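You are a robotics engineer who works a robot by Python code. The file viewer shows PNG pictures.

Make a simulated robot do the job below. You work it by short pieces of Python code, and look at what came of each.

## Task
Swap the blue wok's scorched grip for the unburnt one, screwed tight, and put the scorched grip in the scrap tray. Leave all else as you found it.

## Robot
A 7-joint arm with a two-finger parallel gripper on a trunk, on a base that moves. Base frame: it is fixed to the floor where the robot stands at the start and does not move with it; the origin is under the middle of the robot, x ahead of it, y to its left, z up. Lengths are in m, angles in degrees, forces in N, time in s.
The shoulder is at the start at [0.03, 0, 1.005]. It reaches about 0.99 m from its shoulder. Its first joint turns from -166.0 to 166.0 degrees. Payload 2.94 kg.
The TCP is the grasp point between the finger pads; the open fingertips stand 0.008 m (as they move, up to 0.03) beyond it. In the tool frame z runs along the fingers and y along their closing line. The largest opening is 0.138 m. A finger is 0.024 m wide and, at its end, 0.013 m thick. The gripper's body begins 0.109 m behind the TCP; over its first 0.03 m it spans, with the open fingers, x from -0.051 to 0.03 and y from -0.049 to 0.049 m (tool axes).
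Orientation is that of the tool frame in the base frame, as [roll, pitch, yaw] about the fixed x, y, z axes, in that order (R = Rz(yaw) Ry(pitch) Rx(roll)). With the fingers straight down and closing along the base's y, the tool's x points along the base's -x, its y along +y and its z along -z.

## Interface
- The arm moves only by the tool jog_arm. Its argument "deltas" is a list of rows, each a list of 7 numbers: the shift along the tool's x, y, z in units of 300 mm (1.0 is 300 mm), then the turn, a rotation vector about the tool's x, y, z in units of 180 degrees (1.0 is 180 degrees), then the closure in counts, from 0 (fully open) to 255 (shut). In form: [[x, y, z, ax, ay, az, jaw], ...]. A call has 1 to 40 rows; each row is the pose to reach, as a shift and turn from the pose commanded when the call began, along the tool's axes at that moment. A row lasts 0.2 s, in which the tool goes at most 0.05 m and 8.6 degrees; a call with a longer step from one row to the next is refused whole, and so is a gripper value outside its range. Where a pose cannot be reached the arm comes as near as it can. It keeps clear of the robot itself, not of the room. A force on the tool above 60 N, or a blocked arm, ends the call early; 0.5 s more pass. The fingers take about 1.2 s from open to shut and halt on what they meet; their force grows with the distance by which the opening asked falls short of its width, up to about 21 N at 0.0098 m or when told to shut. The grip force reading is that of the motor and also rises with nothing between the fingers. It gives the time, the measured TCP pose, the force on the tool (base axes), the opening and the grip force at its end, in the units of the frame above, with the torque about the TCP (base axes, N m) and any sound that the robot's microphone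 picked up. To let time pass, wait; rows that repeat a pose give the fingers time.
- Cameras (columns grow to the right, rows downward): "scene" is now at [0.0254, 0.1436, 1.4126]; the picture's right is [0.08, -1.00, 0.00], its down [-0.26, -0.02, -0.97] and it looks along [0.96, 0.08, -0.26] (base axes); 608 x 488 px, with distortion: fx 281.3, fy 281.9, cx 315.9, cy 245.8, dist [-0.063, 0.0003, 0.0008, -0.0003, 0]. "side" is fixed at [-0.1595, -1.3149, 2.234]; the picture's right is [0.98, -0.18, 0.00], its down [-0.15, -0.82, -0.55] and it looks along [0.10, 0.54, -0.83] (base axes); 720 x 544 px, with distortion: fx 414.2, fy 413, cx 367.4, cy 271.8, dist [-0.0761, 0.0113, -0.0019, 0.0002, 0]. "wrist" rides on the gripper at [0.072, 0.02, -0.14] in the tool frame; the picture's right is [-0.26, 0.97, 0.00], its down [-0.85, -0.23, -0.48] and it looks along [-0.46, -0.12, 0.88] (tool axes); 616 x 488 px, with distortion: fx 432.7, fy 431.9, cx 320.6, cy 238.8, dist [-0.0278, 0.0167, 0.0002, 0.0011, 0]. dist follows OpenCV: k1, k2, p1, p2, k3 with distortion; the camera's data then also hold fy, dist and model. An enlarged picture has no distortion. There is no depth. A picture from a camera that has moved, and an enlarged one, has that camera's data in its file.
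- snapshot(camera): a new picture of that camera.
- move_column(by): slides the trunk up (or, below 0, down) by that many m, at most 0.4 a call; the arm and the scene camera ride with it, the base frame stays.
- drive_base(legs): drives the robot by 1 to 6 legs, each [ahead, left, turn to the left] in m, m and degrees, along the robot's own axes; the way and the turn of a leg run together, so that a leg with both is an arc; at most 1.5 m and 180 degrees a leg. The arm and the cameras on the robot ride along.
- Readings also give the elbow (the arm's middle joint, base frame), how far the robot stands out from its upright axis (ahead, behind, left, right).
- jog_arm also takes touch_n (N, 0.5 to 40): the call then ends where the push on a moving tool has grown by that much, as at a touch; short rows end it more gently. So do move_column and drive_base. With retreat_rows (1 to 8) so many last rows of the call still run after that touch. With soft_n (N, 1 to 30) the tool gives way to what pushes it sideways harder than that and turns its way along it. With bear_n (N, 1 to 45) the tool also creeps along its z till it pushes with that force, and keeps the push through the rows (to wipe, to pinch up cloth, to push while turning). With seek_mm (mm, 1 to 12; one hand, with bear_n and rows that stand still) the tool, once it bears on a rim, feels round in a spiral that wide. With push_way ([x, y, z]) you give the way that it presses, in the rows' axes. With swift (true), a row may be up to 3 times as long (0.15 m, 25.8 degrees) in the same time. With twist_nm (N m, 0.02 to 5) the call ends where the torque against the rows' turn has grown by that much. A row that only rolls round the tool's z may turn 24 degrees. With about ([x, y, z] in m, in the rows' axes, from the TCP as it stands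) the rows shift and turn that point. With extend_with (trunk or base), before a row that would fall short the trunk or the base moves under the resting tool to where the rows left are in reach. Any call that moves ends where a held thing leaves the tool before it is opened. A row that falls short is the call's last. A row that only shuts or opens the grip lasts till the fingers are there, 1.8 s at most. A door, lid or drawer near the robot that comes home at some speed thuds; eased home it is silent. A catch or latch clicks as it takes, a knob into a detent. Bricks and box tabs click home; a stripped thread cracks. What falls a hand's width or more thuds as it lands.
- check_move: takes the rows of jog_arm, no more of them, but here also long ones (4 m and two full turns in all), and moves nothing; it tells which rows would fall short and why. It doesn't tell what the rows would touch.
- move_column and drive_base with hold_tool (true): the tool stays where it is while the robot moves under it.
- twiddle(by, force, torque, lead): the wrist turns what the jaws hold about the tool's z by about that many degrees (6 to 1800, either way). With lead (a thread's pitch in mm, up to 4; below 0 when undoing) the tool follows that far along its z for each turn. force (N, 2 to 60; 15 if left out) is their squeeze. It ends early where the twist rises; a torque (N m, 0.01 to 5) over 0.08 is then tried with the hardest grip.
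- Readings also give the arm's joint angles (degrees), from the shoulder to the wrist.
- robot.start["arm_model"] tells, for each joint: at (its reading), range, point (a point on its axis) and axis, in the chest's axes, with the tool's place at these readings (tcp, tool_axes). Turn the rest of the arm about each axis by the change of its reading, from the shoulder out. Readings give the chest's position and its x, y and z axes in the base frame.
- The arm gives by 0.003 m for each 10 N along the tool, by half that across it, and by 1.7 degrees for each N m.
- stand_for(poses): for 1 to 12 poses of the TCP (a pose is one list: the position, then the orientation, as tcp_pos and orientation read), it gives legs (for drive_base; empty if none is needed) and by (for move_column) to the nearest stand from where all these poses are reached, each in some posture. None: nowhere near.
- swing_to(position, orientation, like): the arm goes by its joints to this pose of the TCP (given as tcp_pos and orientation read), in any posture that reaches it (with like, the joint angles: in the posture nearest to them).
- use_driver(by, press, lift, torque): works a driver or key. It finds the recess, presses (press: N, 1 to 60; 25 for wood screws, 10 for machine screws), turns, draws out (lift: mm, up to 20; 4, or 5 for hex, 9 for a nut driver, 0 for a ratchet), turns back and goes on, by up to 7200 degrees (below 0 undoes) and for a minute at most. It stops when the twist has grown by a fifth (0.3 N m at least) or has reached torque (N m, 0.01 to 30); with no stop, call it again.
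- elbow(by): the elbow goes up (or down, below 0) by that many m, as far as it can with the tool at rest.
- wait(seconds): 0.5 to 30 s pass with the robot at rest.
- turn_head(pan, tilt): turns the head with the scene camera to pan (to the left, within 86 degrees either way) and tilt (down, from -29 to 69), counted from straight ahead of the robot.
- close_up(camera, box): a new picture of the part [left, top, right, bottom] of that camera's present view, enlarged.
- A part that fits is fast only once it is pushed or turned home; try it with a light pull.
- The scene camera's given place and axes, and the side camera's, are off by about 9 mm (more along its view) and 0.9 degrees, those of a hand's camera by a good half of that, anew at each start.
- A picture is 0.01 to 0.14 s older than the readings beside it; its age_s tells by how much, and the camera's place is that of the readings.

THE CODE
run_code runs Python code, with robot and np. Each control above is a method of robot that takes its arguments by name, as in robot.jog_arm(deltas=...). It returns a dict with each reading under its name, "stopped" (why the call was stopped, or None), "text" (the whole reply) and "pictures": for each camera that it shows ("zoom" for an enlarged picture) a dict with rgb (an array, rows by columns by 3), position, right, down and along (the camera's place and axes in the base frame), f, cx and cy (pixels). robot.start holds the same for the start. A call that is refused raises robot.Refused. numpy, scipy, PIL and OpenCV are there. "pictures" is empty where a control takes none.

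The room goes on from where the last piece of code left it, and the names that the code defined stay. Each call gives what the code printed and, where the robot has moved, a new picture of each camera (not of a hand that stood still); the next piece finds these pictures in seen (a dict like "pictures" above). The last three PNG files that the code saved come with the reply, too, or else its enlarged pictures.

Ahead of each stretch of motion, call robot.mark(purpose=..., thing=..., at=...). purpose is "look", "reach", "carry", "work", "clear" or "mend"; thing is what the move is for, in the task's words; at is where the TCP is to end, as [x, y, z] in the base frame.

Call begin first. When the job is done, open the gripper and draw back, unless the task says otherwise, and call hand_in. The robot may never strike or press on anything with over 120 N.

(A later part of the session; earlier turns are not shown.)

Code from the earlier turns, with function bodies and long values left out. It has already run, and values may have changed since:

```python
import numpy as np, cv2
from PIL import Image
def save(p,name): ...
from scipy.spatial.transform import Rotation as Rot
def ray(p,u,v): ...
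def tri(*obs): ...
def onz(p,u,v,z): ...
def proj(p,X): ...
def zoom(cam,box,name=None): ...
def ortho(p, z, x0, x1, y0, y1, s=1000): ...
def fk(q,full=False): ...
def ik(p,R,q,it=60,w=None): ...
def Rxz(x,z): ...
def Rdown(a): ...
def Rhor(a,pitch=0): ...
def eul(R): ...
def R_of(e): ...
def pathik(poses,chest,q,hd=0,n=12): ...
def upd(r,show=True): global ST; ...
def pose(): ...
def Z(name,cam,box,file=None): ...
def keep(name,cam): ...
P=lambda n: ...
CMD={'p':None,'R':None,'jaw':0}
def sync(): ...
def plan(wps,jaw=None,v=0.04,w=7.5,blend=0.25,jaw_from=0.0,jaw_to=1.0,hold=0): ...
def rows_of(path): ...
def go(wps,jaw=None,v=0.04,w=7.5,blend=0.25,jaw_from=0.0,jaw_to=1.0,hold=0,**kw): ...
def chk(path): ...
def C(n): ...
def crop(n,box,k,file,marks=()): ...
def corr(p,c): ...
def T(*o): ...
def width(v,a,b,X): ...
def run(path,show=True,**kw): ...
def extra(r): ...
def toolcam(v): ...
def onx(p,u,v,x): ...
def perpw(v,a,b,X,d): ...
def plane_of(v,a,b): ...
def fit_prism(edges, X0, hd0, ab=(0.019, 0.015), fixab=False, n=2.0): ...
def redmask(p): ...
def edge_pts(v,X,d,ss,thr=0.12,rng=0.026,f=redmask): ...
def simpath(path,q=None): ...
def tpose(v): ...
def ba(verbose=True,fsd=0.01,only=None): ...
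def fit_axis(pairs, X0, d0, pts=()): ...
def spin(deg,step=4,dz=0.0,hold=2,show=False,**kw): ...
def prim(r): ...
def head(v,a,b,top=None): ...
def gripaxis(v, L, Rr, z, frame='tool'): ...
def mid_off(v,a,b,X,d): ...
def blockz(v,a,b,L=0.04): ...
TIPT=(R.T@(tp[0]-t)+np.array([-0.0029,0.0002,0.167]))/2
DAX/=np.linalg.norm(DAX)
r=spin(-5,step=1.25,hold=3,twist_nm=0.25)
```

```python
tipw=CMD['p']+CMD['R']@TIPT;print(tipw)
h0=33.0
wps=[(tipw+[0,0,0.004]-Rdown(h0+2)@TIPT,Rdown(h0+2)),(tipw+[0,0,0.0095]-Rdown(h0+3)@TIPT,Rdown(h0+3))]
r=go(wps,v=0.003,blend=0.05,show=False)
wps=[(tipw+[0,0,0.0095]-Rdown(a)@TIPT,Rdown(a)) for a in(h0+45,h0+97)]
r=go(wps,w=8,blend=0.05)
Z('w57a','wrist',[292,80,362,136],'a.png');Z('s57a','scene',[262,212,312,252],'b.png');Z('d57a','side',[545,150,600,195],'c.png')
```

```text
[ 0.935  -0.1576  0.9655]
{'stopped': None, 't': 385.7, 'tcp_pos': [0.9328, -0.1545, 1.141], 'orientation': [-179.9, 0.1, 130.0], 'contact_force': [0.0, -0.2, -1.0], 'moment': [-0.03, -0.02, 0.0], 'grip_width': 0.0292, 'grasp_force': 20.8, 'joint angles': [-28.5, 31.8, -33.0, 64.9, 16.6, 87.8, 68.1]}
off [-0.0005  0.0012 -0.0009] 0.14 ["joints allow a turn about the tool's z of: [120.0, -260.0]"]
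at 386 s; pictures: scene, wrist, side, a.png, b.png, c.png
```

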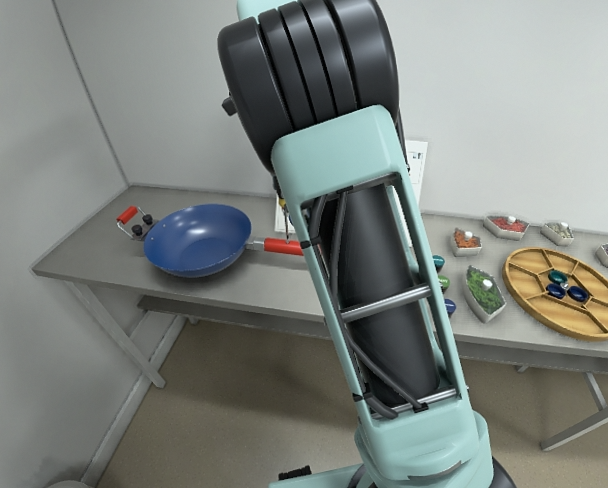

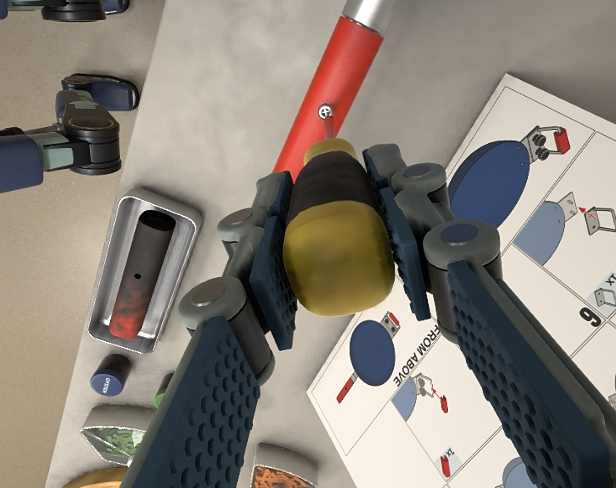

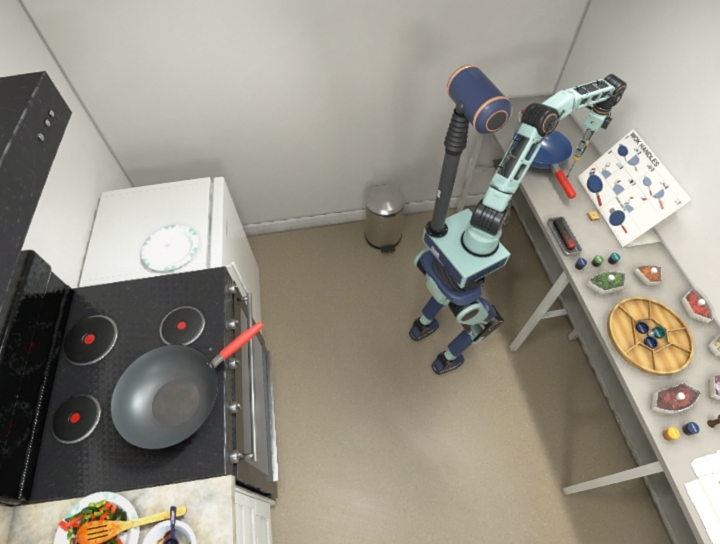

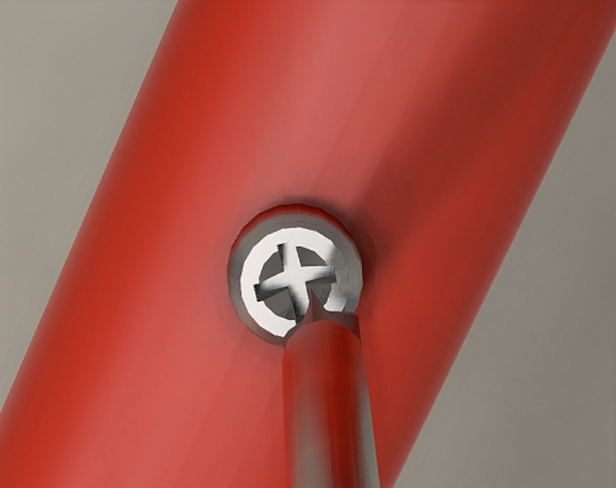

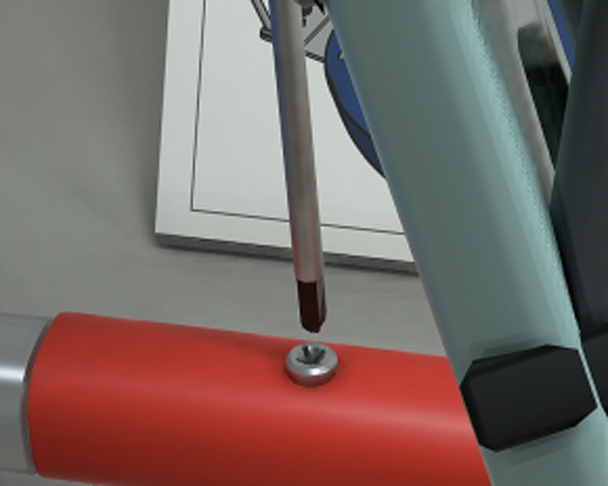

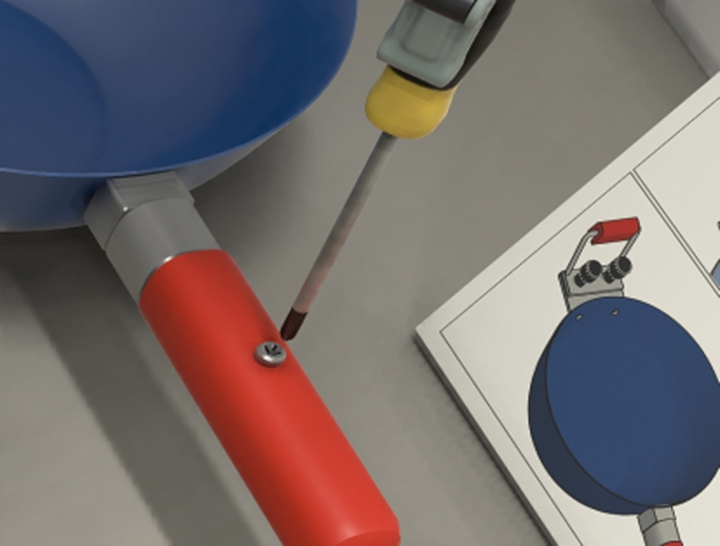

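```python
tp=T(('w57a',321,322),('s57a',314,331),('d57a',286,339));sc=T(('w57a',295,282),('s57a',311,354),('d57a',272,350));dl=sc[0]-tp[0];print(tp,sc,dl)
t,R=tpose('w57a');print(R.T@(tp[0]-t));TIPT=np.array([-0.0043,0.0003,0.1668]);DAX=np.array([-0.02,0.001,1]);DAX/=np.linalg.norm(DAX)
base=CMD['p']+dl
r=go([(base+[0,0,0.002],None),(base+[0,0,-0.007],None)],v=0.002,blend=0.1,touch_n=8,hold=1)
for k in range(3):
    r=spin(-6,step=1.5,hold=2,twist_nm=0.3)
    if r['stopped'] or r['moment'][2]>0.27: break
Z('w58a','wrist',[305,93,349,128],'a.png');Z('d58a','side',[545,150,600,195],'c.png')
```

```text
(array([ 0.9376, -0.157 ,  0.9728]), [0.0003, 0.0001, 0.0002]) (array([ 0.9351, -0.1564,  0.9676]), [0.0002, 0.0006, 0.0007]) [-0.0025  0.0007 -0.0052]
[-0.0047  0.0002  0.1686]
{'stopped': None, 't': 387.8, 'tcp_pos': [0.9327, -0.1546, 1.1326], 'orientation': [-180.0, 0.4, 130.1], 'contact_force': [0.1, 0.1, 4.4], 'moment': [-0.12, -0.02, -0.02], 'grip_width': 0.0292, 'grasp_force': 21.5, 'joint angles': [-29.2, 31.5, -32.9, 67.2, 16.2, 85.8, 68.3]}
off [0.0021 0.0001 0.0031] 0.38 ["joints allow a turn about the tool's z of: [120.0, -260.0]"]
None yaw 123.9 z 1.1311 F [0.1, -0.25, 4.06] M [-0.07, -0.02, 0.02] w 0.0292 []
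None yaw 118.5 z 1.1307 F [-0.39, -0.32, 4.37] M [-0.06, 0.11, 0.14] w 0.0292 []
None yaw 112.5 z 1.1316 F [-1.44, -0.83, 3.87] M [-0.07, 0.21, 0.14] w 0.0292 []
at 393 s; pictures: scene, wrist, side, a.png, c.png
```

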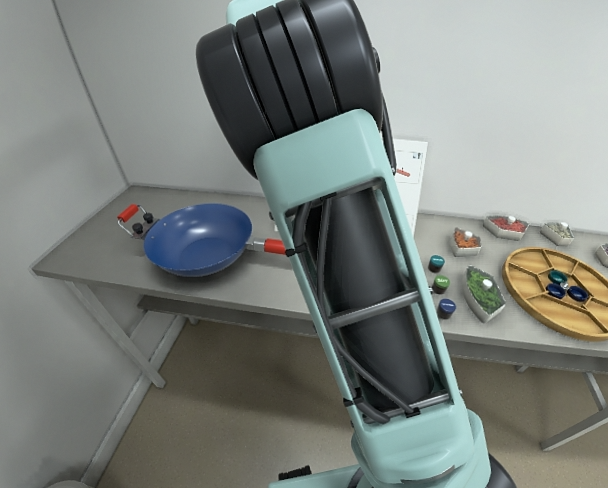

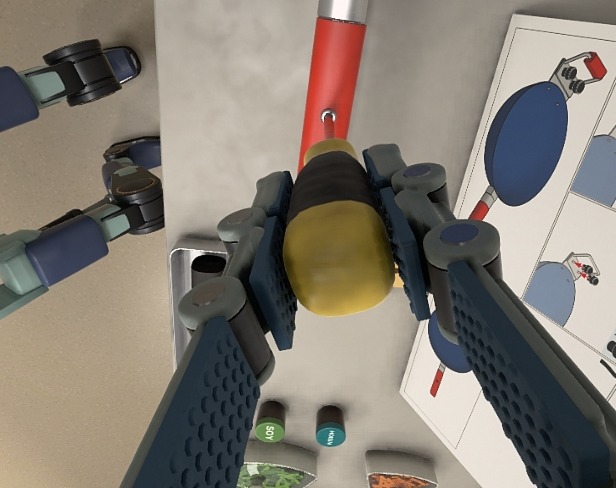

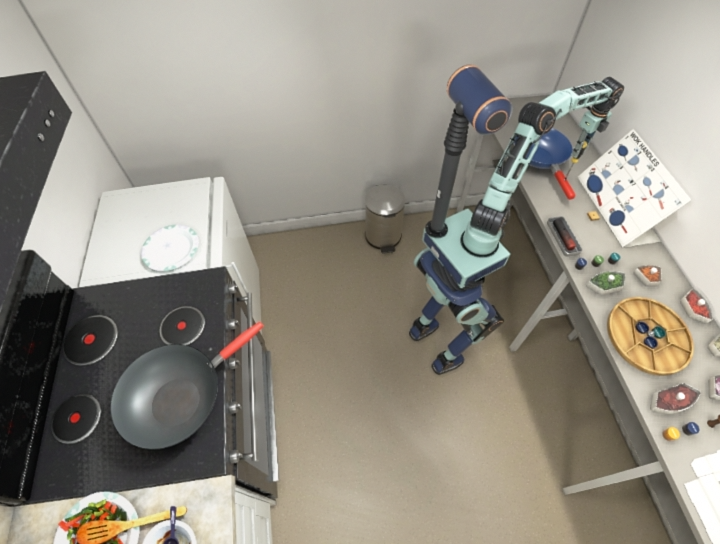

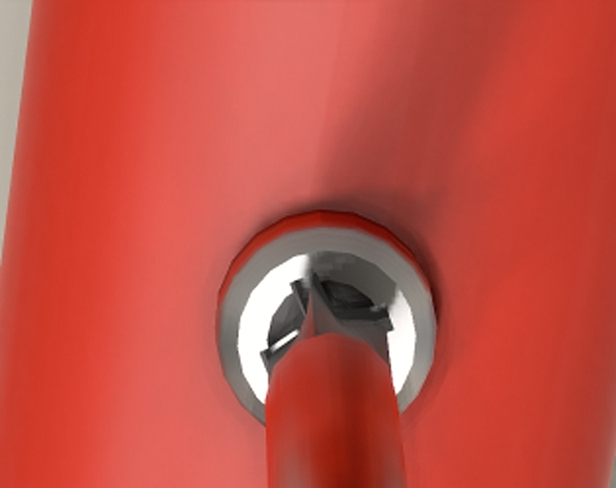

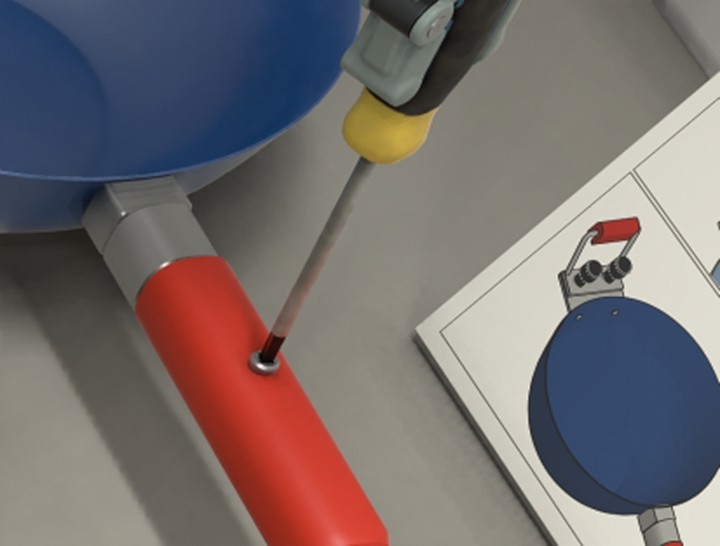

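```python
ims=[]
for k in range(3):
    r=spin(-6,step=1.5,hold=2,twist_nm=0.3)
    ims.append(Z('w59_%d'%k,'wrist',[305,93,349,128])['rgb'][150:450,170:480])
    if r['stopped'] or r['moment'][2]>0.27 or r['moment'][2]<0.07: break
Image.fromarray(np.hstack(ims)).save('a.png');Z('d59a','side',[545,150,600,195],'c.png')
```

```text
None yaw 106.4 z 1.1293 F [-0.81, 0.07, 4.0] M [-0.02, 0.11, 0.15] w 0.0292 []
None yaw 100.4 z 1.1296 F [-1.29, -0.02, 3.85] M [0.02, 0.22, 0.14] w 0.0292 []
None yaw 94.4 z 1.1293 F [-0.88, -0.26, 4.04] M [-0.08, 0.2, 0.17] w 0.0292 []
at 397 s; pictures: scene, wrist, side, a.png, c.png
```

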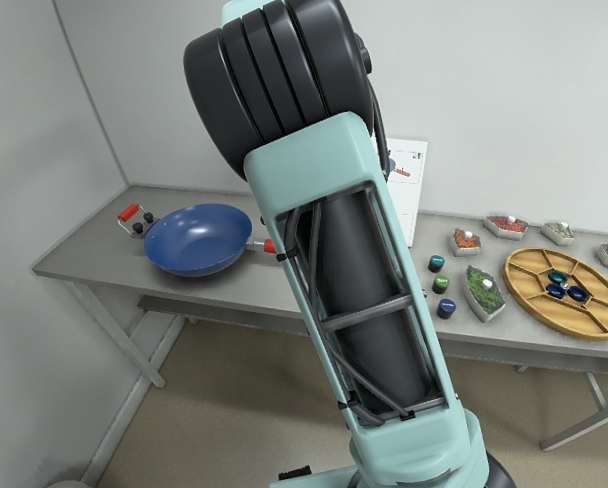

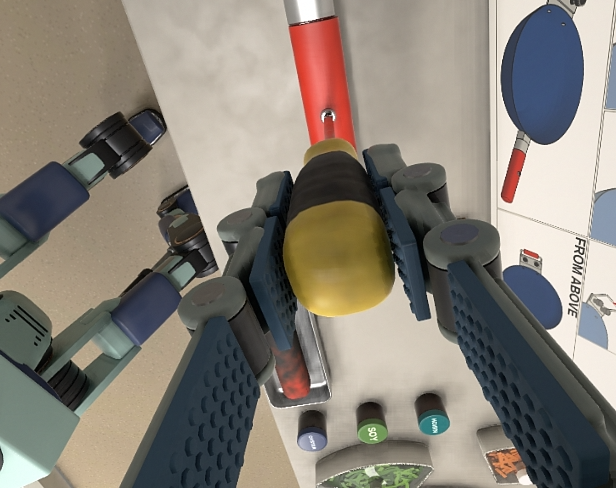

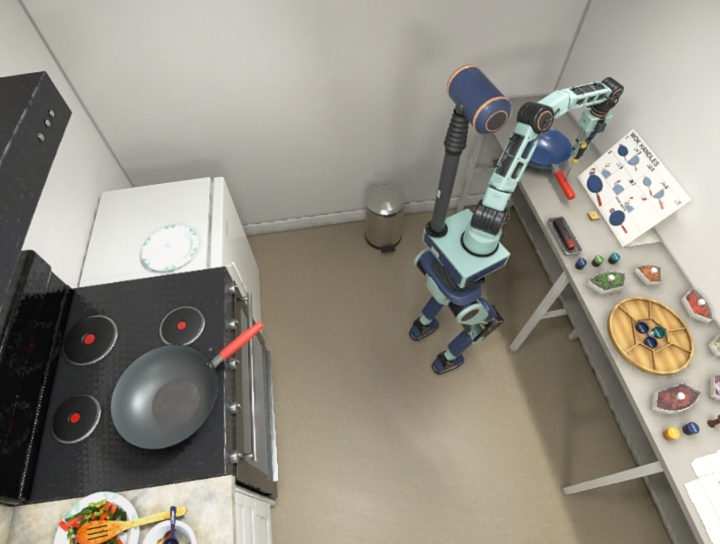

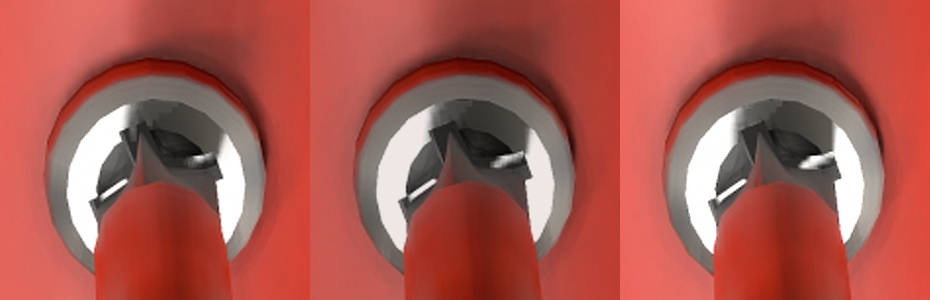

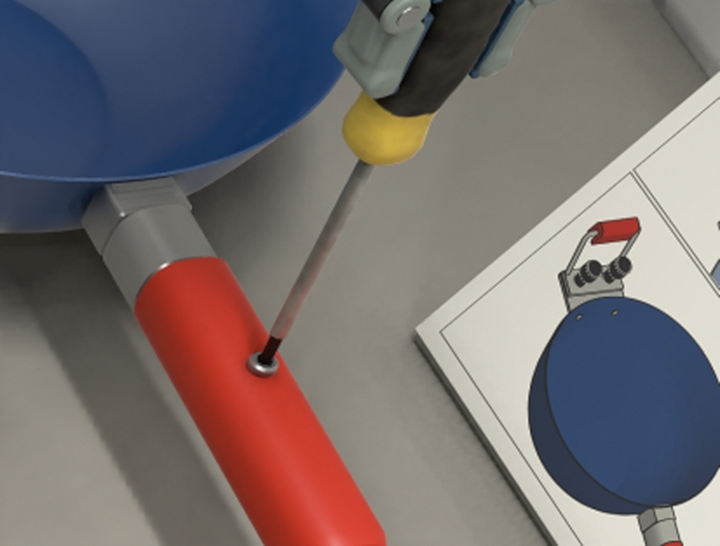

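```python
ims=[]
for k in range(3):
    r=spin(-8,step=2,hold=2,twist_nm=0.25)
    ims.append(Z('w60_%d'%k,'wrist',[305,93,349,128])['rgb'][150:450,170:480])
    if r['stopped'] or r['moment'][2]>0.27 or r['moment'][2]<0.07: break
Image.fromarray(np.hstack(ims)).save('a.png');Z('d60a','side',[545,150,600,195],'c.png')
```

```text
None yaw 86.6 z 1.1304 F [-1.4, -0.84, 3.77] M [-0.08, 0.22, 0.21] w 0.0292 []
None yaw 78.2 z 1.1321 F [-1.71, -0.08, 3.42] M [0.01, 0.21, 0.21] w 0.0292 []
None yaw 70.6 z 1.1298 F [-1.25, 0.36, 3.78] M [0.07, 0.17, 0.21] w 0.0292 []
at 402 s; pictures: scene, wrist, side, a.png, c.png
```

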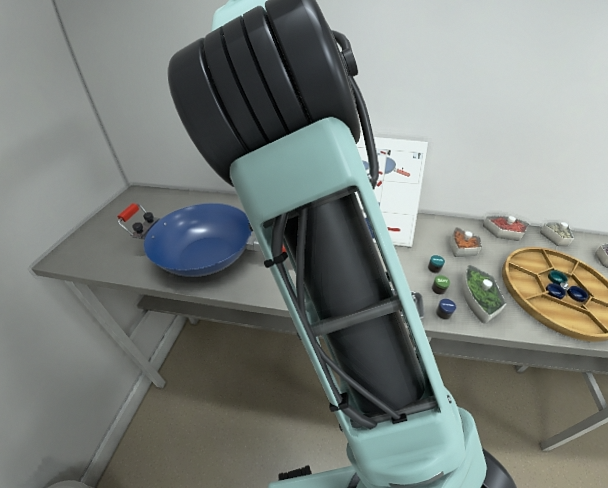

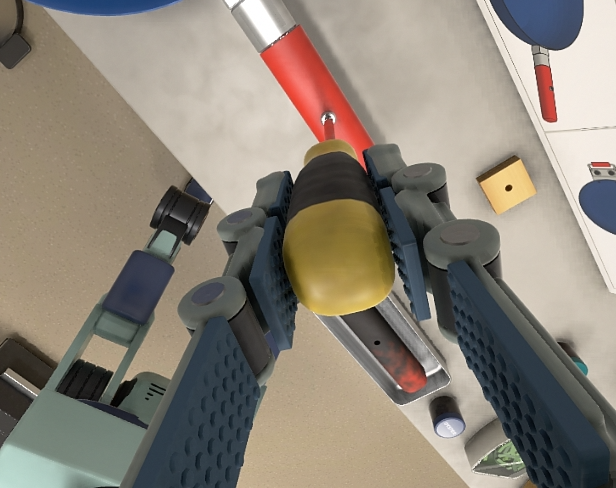

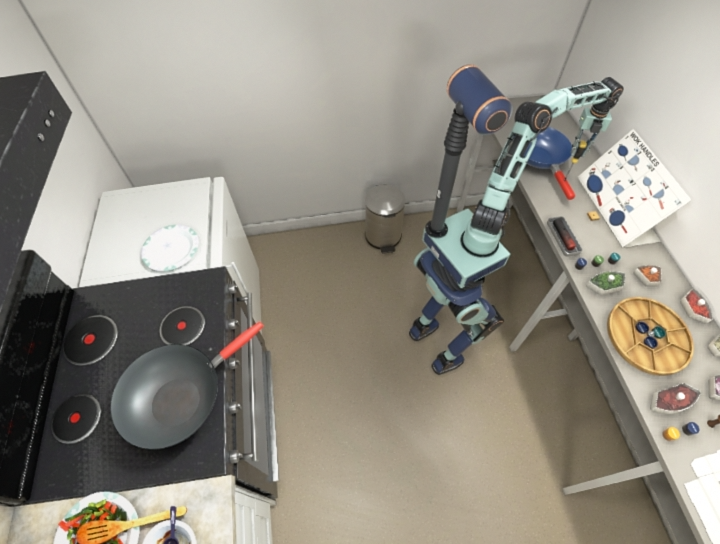

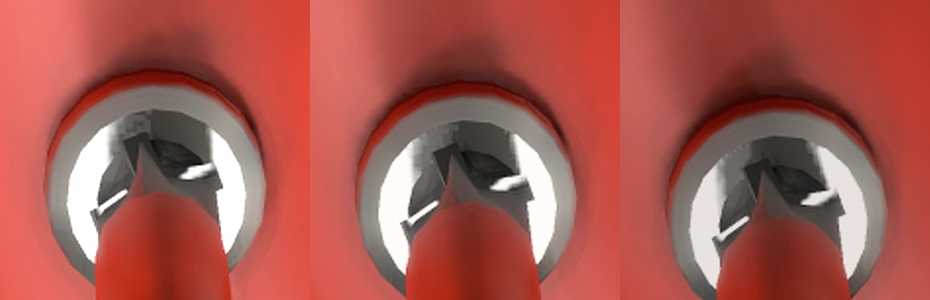

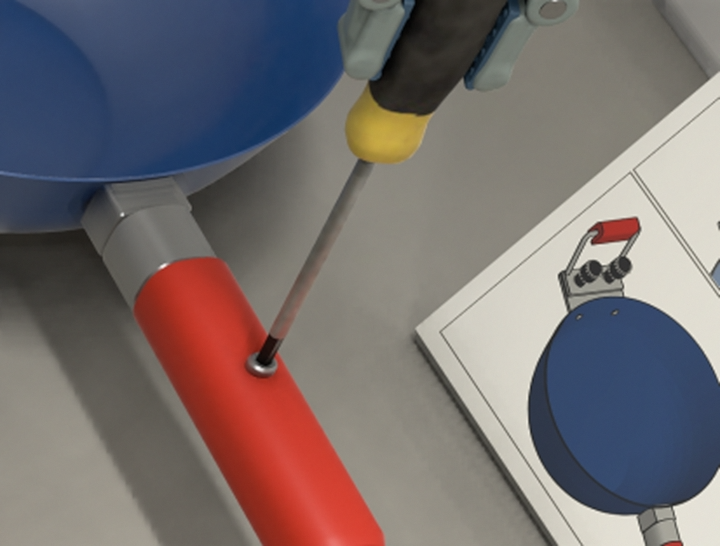

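```python
TIPT=np.array([-0.0062,0.0003,0.1668]);DAX=np.array([-0.012,0.001,1]);DAX/=np.linalg.norm(DAX)
r=spin(-22,step=3.7,hold=1,twist_nm=0.14)
ims=[Z('w61_0','wrist',[305,95,349,130])['rgb'][150:450,170:480]]
print(r['joint angles'])
Image.fromarray(np.hstack(ims)).save('a.png');Z('d61a','side',[545,150,600,195],'c.png')
```

```text
stopped in row 7: the torque grew by the amount asked; the commanded pose is now the measured one yaw 49.3 z 1.132 F [-0.6, -0.3, 3.9] M [0.02, 0.08, 0.06] w 0.0292 ['stopped in row 7: the torque grew by the amount asked; the commanded pose is now the measured one']
[-37.5, 34.9, -49.2, 67.8, 26.2, 87.3, 142.9]
at 405 s; pictures: scene, wrist, side, a.png, c.png
```

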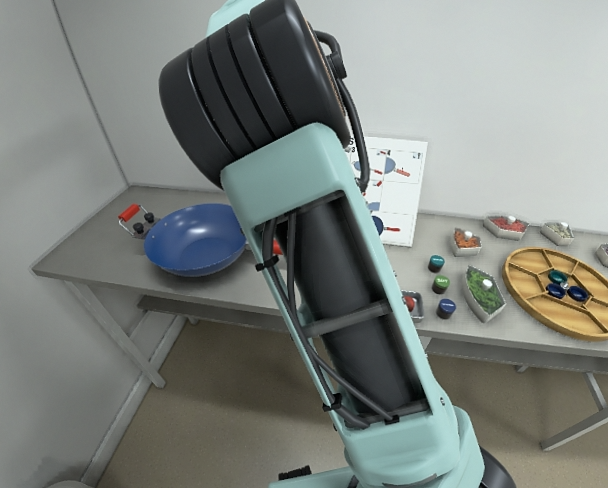

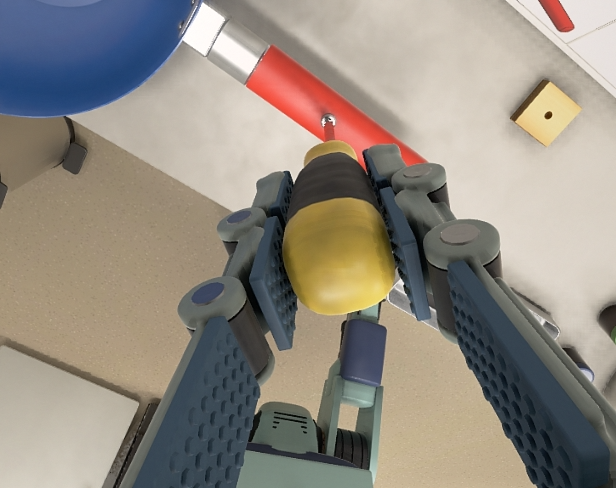

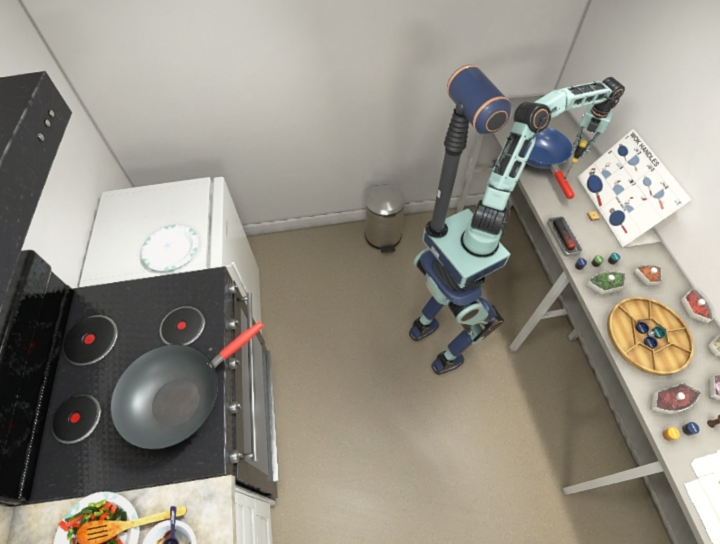

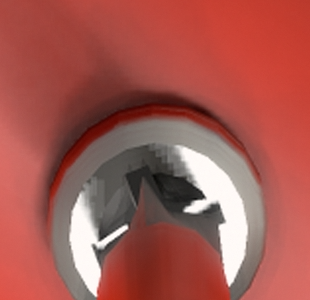

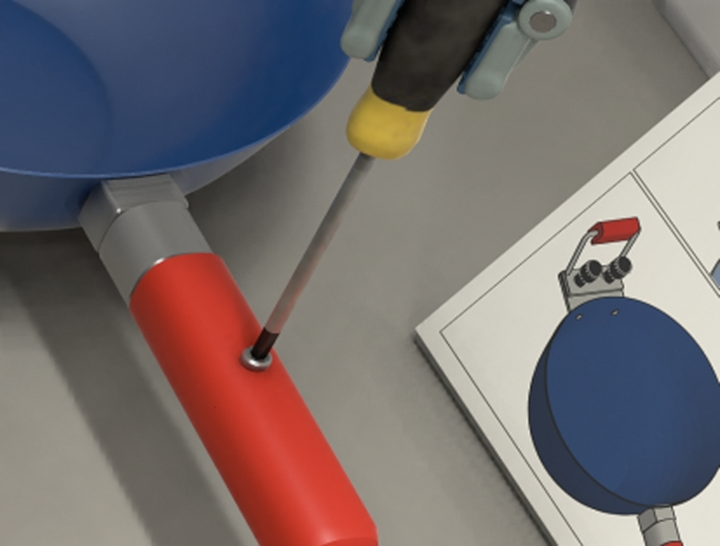

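```python
TIPT=np.array([-0.008,0.0003,0.1668])
r=spin(-6,step=2,dz=-0.001,hold=2)
print(r['text'].split('\n')[-3:])
Z('w62','wrist',[305,97,349,132],'a.png')
```

```text
None yaw 44.1 z 1.1326 F [-1.34, 1.07, 3.11] M [0.2, 0.26, 0.33] w 0.0292 []
['chest position: [0.4167, -0.4295, 1.1025]', 'chest axes: [[0.9438, 0.3306, 0.0005], [-0.3306, 0.9438, -0.0002], [-0.0006, 0.0, 1.0]]', 'head pan, tilt: [-10.0, 42.0]']
at 406 s; pictures: scene, wrist, side, a.png
```

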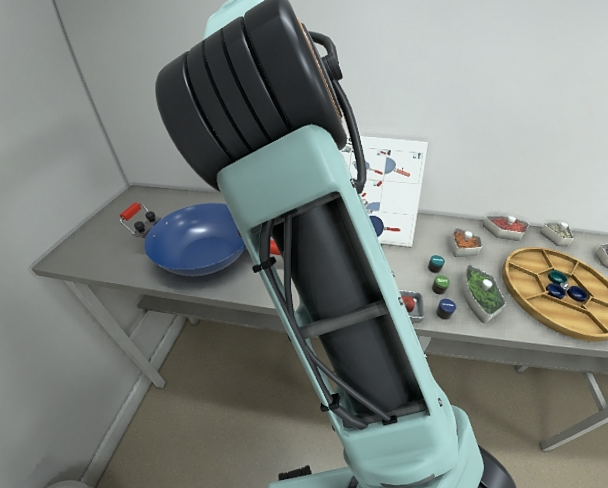

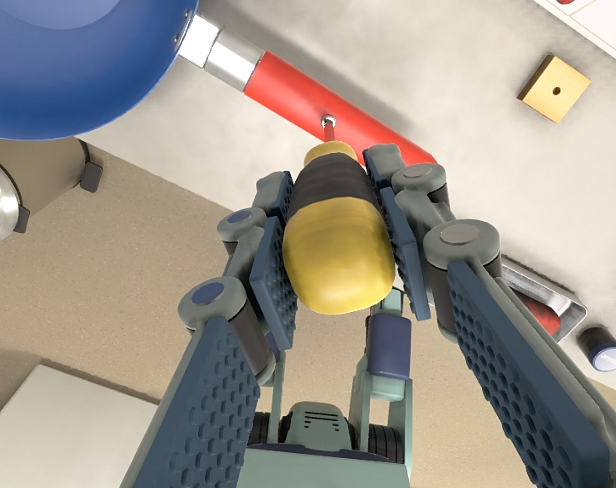

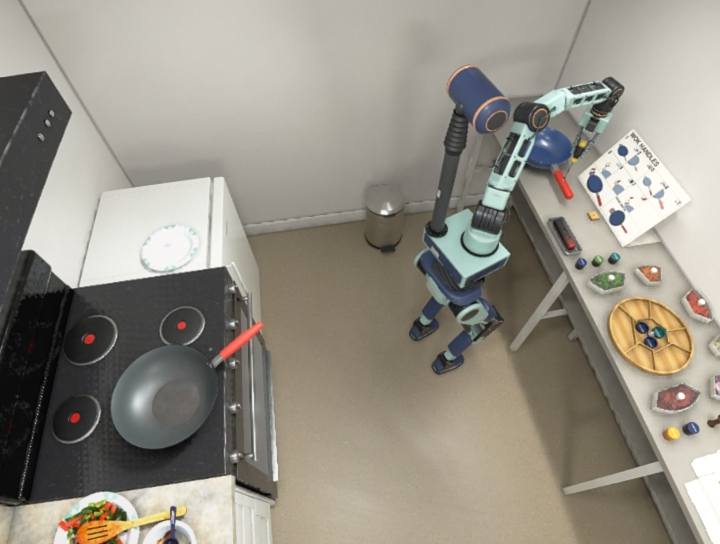

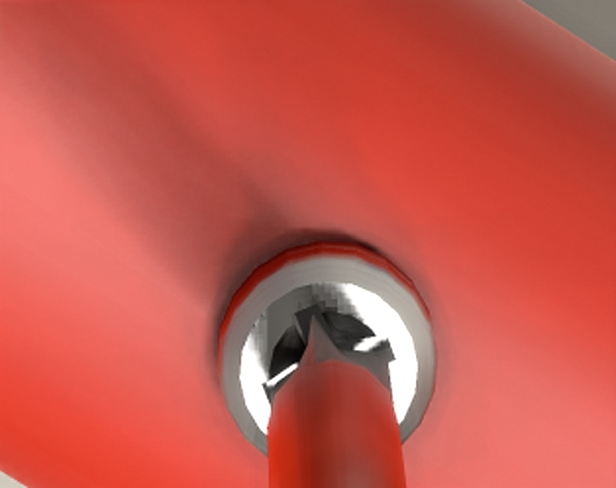

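```python
robot.mark(purpose='clear',thing='screw',at=[float(CMD['p'][0]),float(CMD['p'][1]),1.16])
TIPT=np.array([-0.0088,0.0003,0.1668])
tipw=CMD['p']+CMD['R']@TIPT
r=go([(tipw+[0,0,0.003]-Rdown(48)@TIPT,Rdown(48)),(tipw+[0,0,0.022]-Rdown(48)@TIPT,Rdown(48))],v=0.005,w=2,blend=0.05)
Z('w63a','wrist',[292,80,362,136],'a.png');Z('d63a','side',[545,150,600,195],'c.png');Z('w63b','wrist',[215,90,465,330],'b.png')
```

```text
{'stopped': None, 't': 407.6, 'tcp_pos': [0.9336, -0.1536, 1.1513], 'orientation': [179.5, -0.1, 47.8], 'contact_force': [0.7, 0.9, -0.8], 'moment': [-0.03, 0.0, 0.01], 'grip_width': 0.0292, 'grasp_force': 20.9, 'joint angles': [-36.3, 35.7, -49.3, 62.9, 25.9, 91.3, 145.4]}
off [ 0.0006 -0.0006 -0.0021] 0.55 ["joints allow a turn about the tool's z of: [30.0, -340.0]"]
at 408 s; pictures: scene, wrist, side, a.png, c.png, b.png
```

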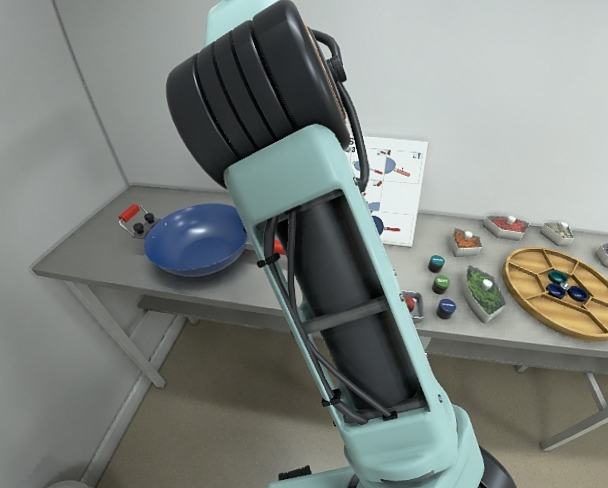

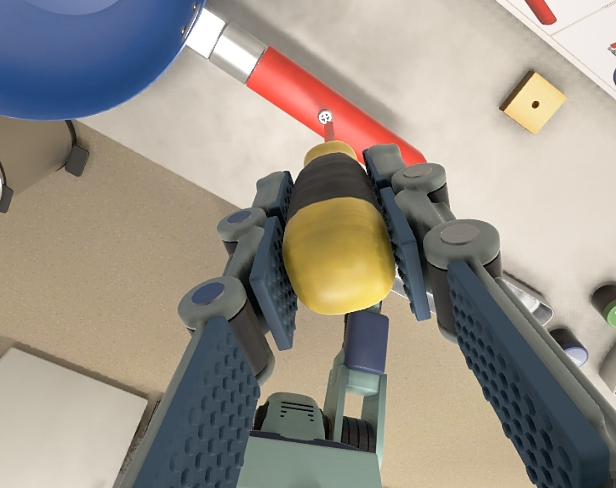

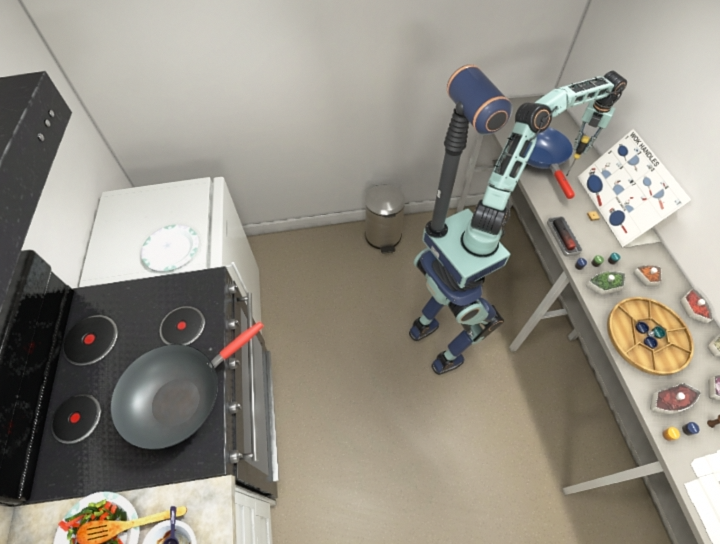

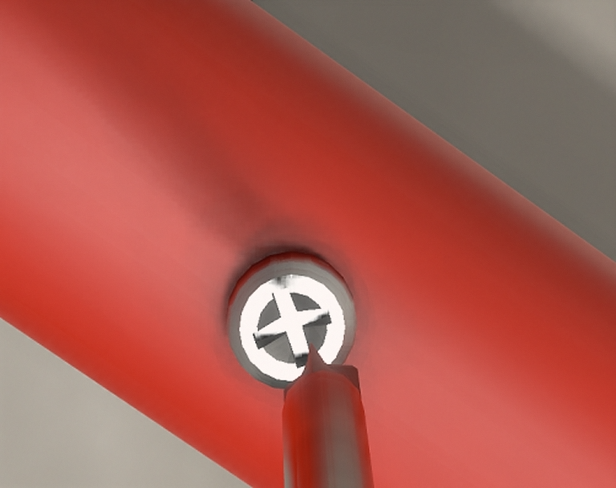

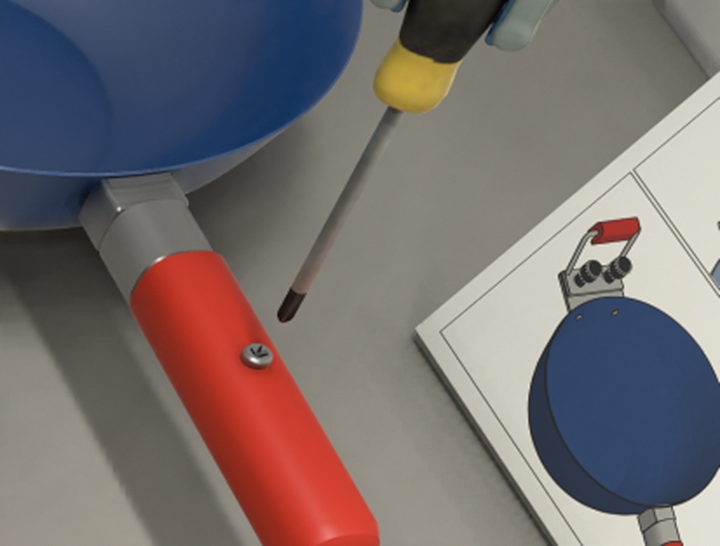

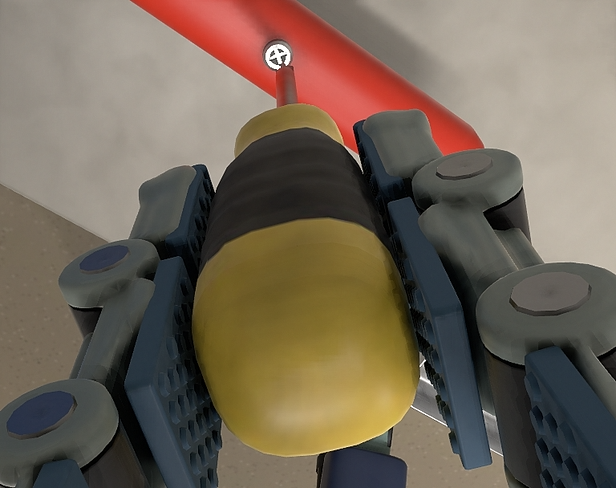

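```python
TIPT=np.array([-0.0094,0.0003,0.1668])
Rg=Rhor(-29,1.5);PK=np.array([0.812,-0.243,0.8995]);tipP=PK+Rg@TIPT;print(tipP)
t0=CMD['p']+CMD['R']@TIPT;print(t0)
def Rr(pitch,roll): return Rhor(-29,pitch)@Rot.from_euler('z',roll,degrees=True).as_matrix()
print(np.degrees(Rot.from_matrix(Rr(90,283).T@CMD['R']).magnitude()))
wps=[]
for tpp,Ra in [([0.934,-0.20,1.0],Rr(88,225)),([0.945,-0.265,1.0],Rr(80,160)),([0.953,-0.305,0.975],Rr(66,95)),([0.957,-0.322,0.93],Rr(48,35)),(tipP+[0,0,0.016],Rr(30,0)),(tipP+[0,0,0.010],Rr(14,0)),(tipP+[0,0,0.006],Rg)]:
    wps.append((np.array(tpp)-Ra@TIPT,Ra))
pa=plan(wps,v=0.03,w=8.2,blend=0.1);print(len(pa))
q=simpath(pa)
for p,R,j in pa[::4]: print('tip',(p+R@TIPT).round(3),'tcp',p.round(3),'cam',(p+R@[0.1,0.025,-0.14]).round(3))
```

```text
[ 0.9575 -0.324   0.8857]
[ 0.9275 -0.1606  0.986 ]
0.1643644684580958
42
0 [ 0.933 -0.154  1.153] [-36.  35. -49.  63.  26.  92. 143.] err 0.000 elbow [ 0.6  -0.25  1.38] wrist [ 0.93 -0.15  1.43]
3 [ 0.93  -0.168  1.158] [-35.  33. -45.  65.  22.  90. 122.] err 0.000 elbow [ 0.59 -0.26  1.39] wrist [ 0.93 -0.16  1.43]
6 [ 0.927 -0.182  1.164] [-33.  29. -41.  67.  18.  89.  99.] err 0.000 elbow [ 0.59 -0.28  1.41] wrist [ 0.92 -0.18  1.44]
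9 [ 0.923 -0.201  1.166] [-32.  26. -38.  71.  12.  86.  76.] err 0.000 elbow [ 0.57 -0.29  1.42] wrist [ 0.91 -0.19  1.44]
12 [ 0.917 -0.224  1.164] [-32.  21. -35.  77.   6.  82.  54.] err 0.000 elbow [ 0.56 -0.31  1.43] wrist [ 0.89 -0.2   1.43]
15 [ 0.911 -0.247  1.163] [-31.  16. -32.  84.   1.  76.  32.] err 0.000 elbow [ 0.54 -0.34  1.44] wrist [ 0.87 -0.22  1.43]
18 [ 0.904 -0.259  1.152] [-32.  12. -30.  90.  -7.  72.  13.] err 0.000 elbow [ 0.52 -0.35  1.45] wrist [ 0.85 -0.22  1.42]
21 [ 0.896 -0.27   1.139] [-33.   8. -27.  98. -15.  65.  -3.] err 0.000 elbow [ 0.51 -0.37  1.46] wrist [ 0.82 -0.22  1.4 ]
24 [ 0.888 -0.28   1.125] [-35.   4. -25. 107. -23.  59. -19.] err 0.000 elbow [ 0.49 -0.38  1.46] wrist [ 0.79 -0.22  1.37]
27 [ 0.878 -0.278  1.099] [-38.   4. -23. 114. -34.  55. -28.] err 0.000 elbow [ 0.49 -0.38  1.46] wrist [ 0.76 -0.2   1.33]
30 [ 0.867 -0.276  1.073] [-40.   4. -21. 122. -47.  51. -35.] err 0.000 elbow [ 0.48 -0.38  1.46] wrist [ 0.72 -0.19  1.28]
33 [ 0.854 -0.269  1.039] [-44.   8. -18. 129. -62.  51. -35.] err 0.000 elbow [ 0.49 -0.35  1.46] wrist [ 0.68 -0.17  1.22]
36 [ 0.838 -0.258  0.999] [-50.  18. -15. 134. -76.  56. -31.] err 0.000 elbow [ 0.51 -0.29  1.44] wrist [ 0.64 -0.14  1.14]
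39 [ 0.816 -0.245  0.931] [-59.  48. -13. 131. -80.  71.  -4.] err 0.000 elbow [ 0.51 -0.14  1.32] wrist [ 0.58 -0.12  0.98]
41 [ 0.812 -0.243  0.906] [-61.  59. -13. 126. -78.  77.   2.] err 0.000 elbow [ 0.51 -0.1   1.26] wrist [ 0.57 -0.11  0.91]
tip [ 0.928 -0.162  0.986] tcp [ 0.933 -0.154  1.153] cam [ 1.016 -0.094  1.293]
tip [ 0.931 -0.184  0.994] tcp [ 0.929 -0.172  1.16 ] cam [ 0.969 -0.076  1.3  ]
tip [ 0.935 -0.207  1.   ] tcp [ 0.925 -0.194  1.166] cam [ 0.905 -0.088  1.303]
tip [ 0.94  -0.242  1.   ] tcp [ 0.917 -0.224  1.164] cam [ 0.839 -0.135  1.291]
tip [ 0.945 -0.269  0.998] tcp [ 0.909 -0.252  1.16 ] cam [ 0.79  -0.206  1.279]
tip [ 0.948 -0.292  0.986] tcp [ 0.898 -0.266  1.143] cam [ 0.766 -0.266  1.255]
tip [ 0.953 -0.306  0.973] tcp [ 0.888 -0.28   1.125] cam [ 0.765 -0.324  1.24 ]
tip [ 0.953 -0.32   0.949] tcp [ 0.874 -0.277  1.09 ] cam [ 0.776 -0.331  1.223]
tip [ 0.957 -0.324  0.927] tcp [ 0.859 -0.273  1.053] cam [ 0.785 -0.315  1.204]
tip [ 0.957 -0.325  0.904] tcp [ 0.838 -0.258  0.999] cam [ 0.764 -0.25   1.156]
tip [ 0.958 -0.324  0.892] tcp [ 0.813 -0.244  0.912] cam [ 0.684 -0.201  1.02 ]
at 408 s; pictures: none, as the robot has not moved
```

```python
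robot.mark(purpose='carry',thing='screwdriver (to the bench edge, to regrip)',at=[float(a) for a in PK])
pa=plan(wps[:5],v=0.03,w=8.2,blend=0.1);print(len(pa))
r=run(pa)
if not r['stopped']:
    r=go(wps[5:],v=0.022,w=6,blend=0.1)
    Z('w64a','wrist',[215,90,465,330],'a.png')
if not r['stopped']:
    r=go([(PK+[0,0,-0.004],Rg)],v=0.002,touch_n=3,hold=1)
    Z('w65a','wrist',[215,90,465,330],'b.png')
```

```text
38
{'stopped': None, 't': 415.6, 'tcp_pos': [0.8361, -0.256, 0.9913], 'orientation': [179.9, -60.3, -29.0], 'contact_force': [1.0, 0.2, -0.8], 'moment': [0.01, 0.04, -0.02], 'grip_width': 0.0292, 'grasp_force': 21.3, 'joint angles': [-51.1, 20.6, -15.0, 135.0, -77.7, 56.6, -29.7]}
off [ 0.0007 -0.     -0.002 ] 0.32 ["joints allow a turn about the tool's z of: [200.0, -140.0]"]
{'stopped': None, 't': 417.5, 'tcp_pos': [0.813, -0.243, 0.9051], 'orientation': [175.6, -88.3, -24.5], 'contact_force': [-0.7, 0.3, -0.9], 'moment': [0.05, 0.09, 0.01], 'grip_width': 0.0292, 'grasp_force': 21.2, 'joint angles': [-61.5, 59.3, -13.4, 126.0, -78.0, 76.1, 1.8]}
off [ 0.001   0.     -0.0004] 0.26 ["joints allow a turn about the tool's z of: [210.0, -170.0]"]
{'stopped': "stopped in row 7: the force on the tool changed by as much as was asked; the commanded pose now lies on the row's line, as far along as the tool got", 't': 419.4, 'tcp_pos': [0.8129, -0.2421, 0.8963], 'orientation': [-172.2, -88.8, -37.1], 'contact_force': [0.9, 1.0, 1.1], 'moment': [-0.02, -0.07, 0.05], 'grip_width': 0.0292, 'grasp_force': 20.6, 'joint angles': [-61.3, 61.2, -13.1, 124.4, -77.2, 76.4, 2.4]}
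off [0.0009 0.0009 0.0008] 0.46 ["joints allow a turn about the tool's z of: [210.0, -170.0]", "stopped in row 7: the force on the tool changed by as much as was asked; the commanded pose now lies on the row's line, as far along as the tool got"]
at 419 s; pictures: scene, wrist, side, a.png, b.png
```

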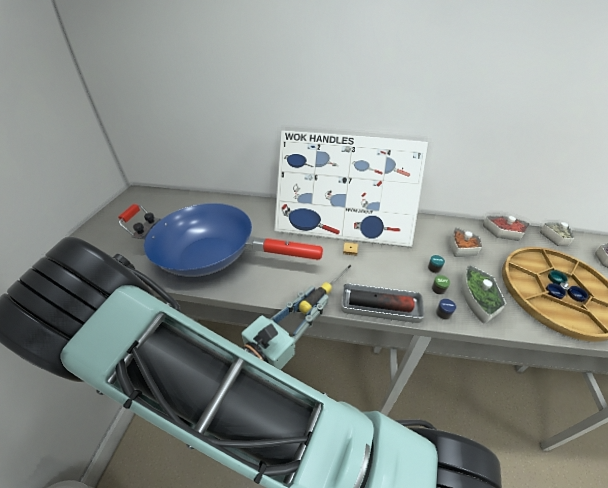

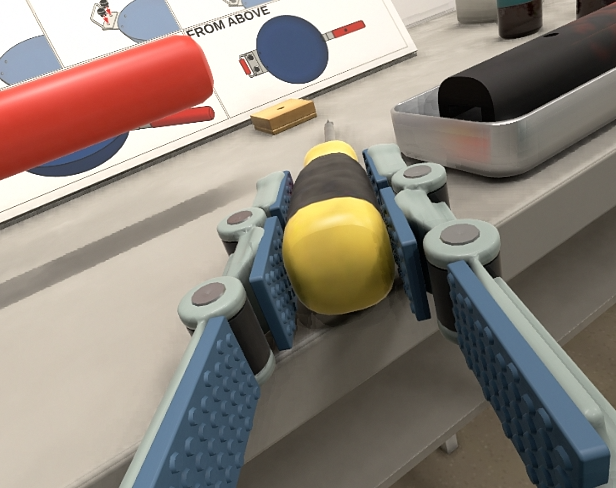

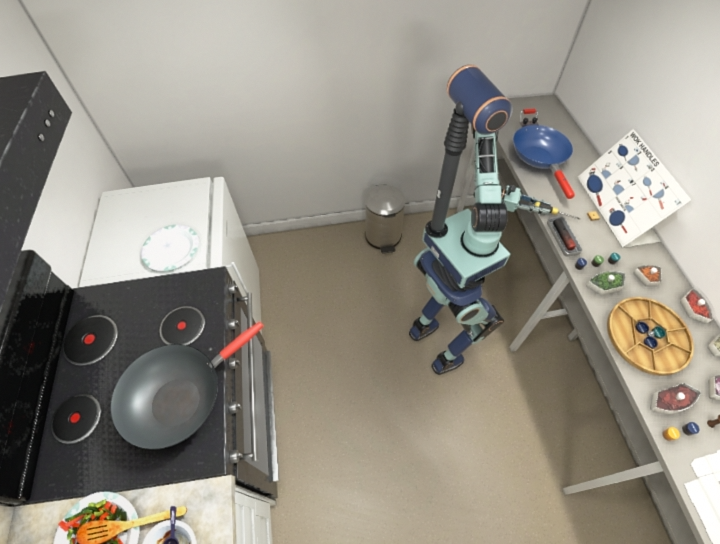

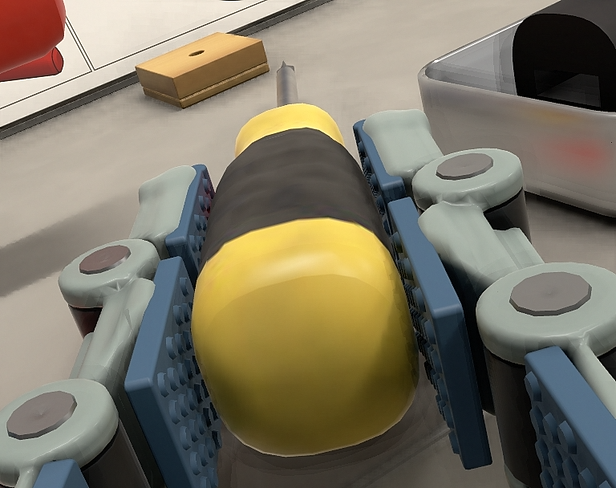

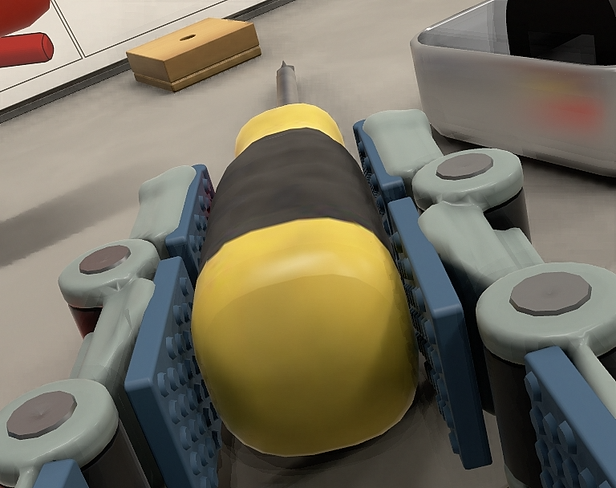

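```python
robot.mark(purpose='clear',thing='screwdriver',at=[float(a) for a in CMD['p']])
r=run([(CMD['p']+[0,0,0.0003],CMD['R'],205),(CMD['p']+[0,0,0.0005],CMD['R'],188),(CMD['p']+[0,0,0.001],CMD['R'],172)],show=False)
Z('w66a','wrist',[215,90,465,330],'b.png')
hd=np.array([np.cos(np.radians(-29.2)),np.sin(np.radians(-29.2)),0]);FT=np.array([0,0,0.027])
BEL=np.array([0.8125,-0.2428,0.897])+0.013*hd;print(BEL)
robot.mark(purpose='reach',thing='screwdriver (from above)',at=[float(BEL[0]),float(BEL[1]),0.911])
wps=[]
for ft,pt in[(BEL+0.012*hd+[0,0,0.012],14),(BEL+0.005*hd+[0,0,0.02],45),(BEL+[0,0,0.018],78),(BEL+[0,0,0.008],90)]:
    Ra=Rhor(-29.2,pt);wps.append((ft-Ra@FT,Ra))
pa=plan(wps,v=0.02,w=7.5,blend=0.12);q=simpath(pa)
r=run(pa)
Z('w67a','wrist',[200,0,460,300],'a.png')
```

```text
[ 0.8238 -0.2491  0.897 ]
0 [ 0.812 -0.242  0.9  ] [-61.  59. -13. 126. -78.  75.   2.] err 0.000 elbow [ 0.51 -0.1   1.26] wrist [ 0.58 -0.11  0.91]
3 [ 0.811 -0.242  0.922] [-55.  38. -11. 134. -80.  61. -11.] err 0.000 elbow [ 0.52 -0.19  1.37] wrist [ 0.59 -0.12  1.03]
6 [ 0.812 -0.242  0.936] [-43.  20.  -9. 135. -69.  44. -38.] err 0.000 elbow [ 0.52 -0.29  1.43] wrist [ 0.65 -0.15  1.13]
9 [ 0.817 -0.245  0.94 ] [-24.  13.  -5. 128. -35.  35. -84.] err 0.000 elbow [ 0.53 -0.34  1.45] wrist [ 0.73 -0.19  1.19]
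12 [ 0.823 -0.249  0.933] [  -4.   18.    2.  118.   -3.   43. -123.] err 0.000 elbow [ 0.58 -0.36  1.44] wrist [ 0.82 -0.24  1.21]
13 [ 0.824 -0.249  0.932] [  -3.   19.    3.  117.   -1.   44. -125.] err 0.000 elbow [ 0.58 -0.36  1.43] wrist [ 0.82 -0.25  1.2 ]
{'stopped': None, 't': 424.2, 'tcp_pos': [0.8242, -0.2501, 0.9336], 'orientation': [180.0, 0.4, -29.2], 'contact_force': [0.3, 0.3, 0.4], 'moment': [-0.01, -0.01, 0.02], 'grip_width': 0.0451, 'grasp_force': 0.1, 'joint angles': [-1.3, 18.7, 4.0, 117.4, -1.5, 44.0, -125.3]}
off [ 0.0004 -0.001   0.0016] 0.4 ["joints allow a turn about the tool's z of: [350.0, -100.0]"]
at 424 s; pictures: scene, wrist, side, b.png, a.png
```

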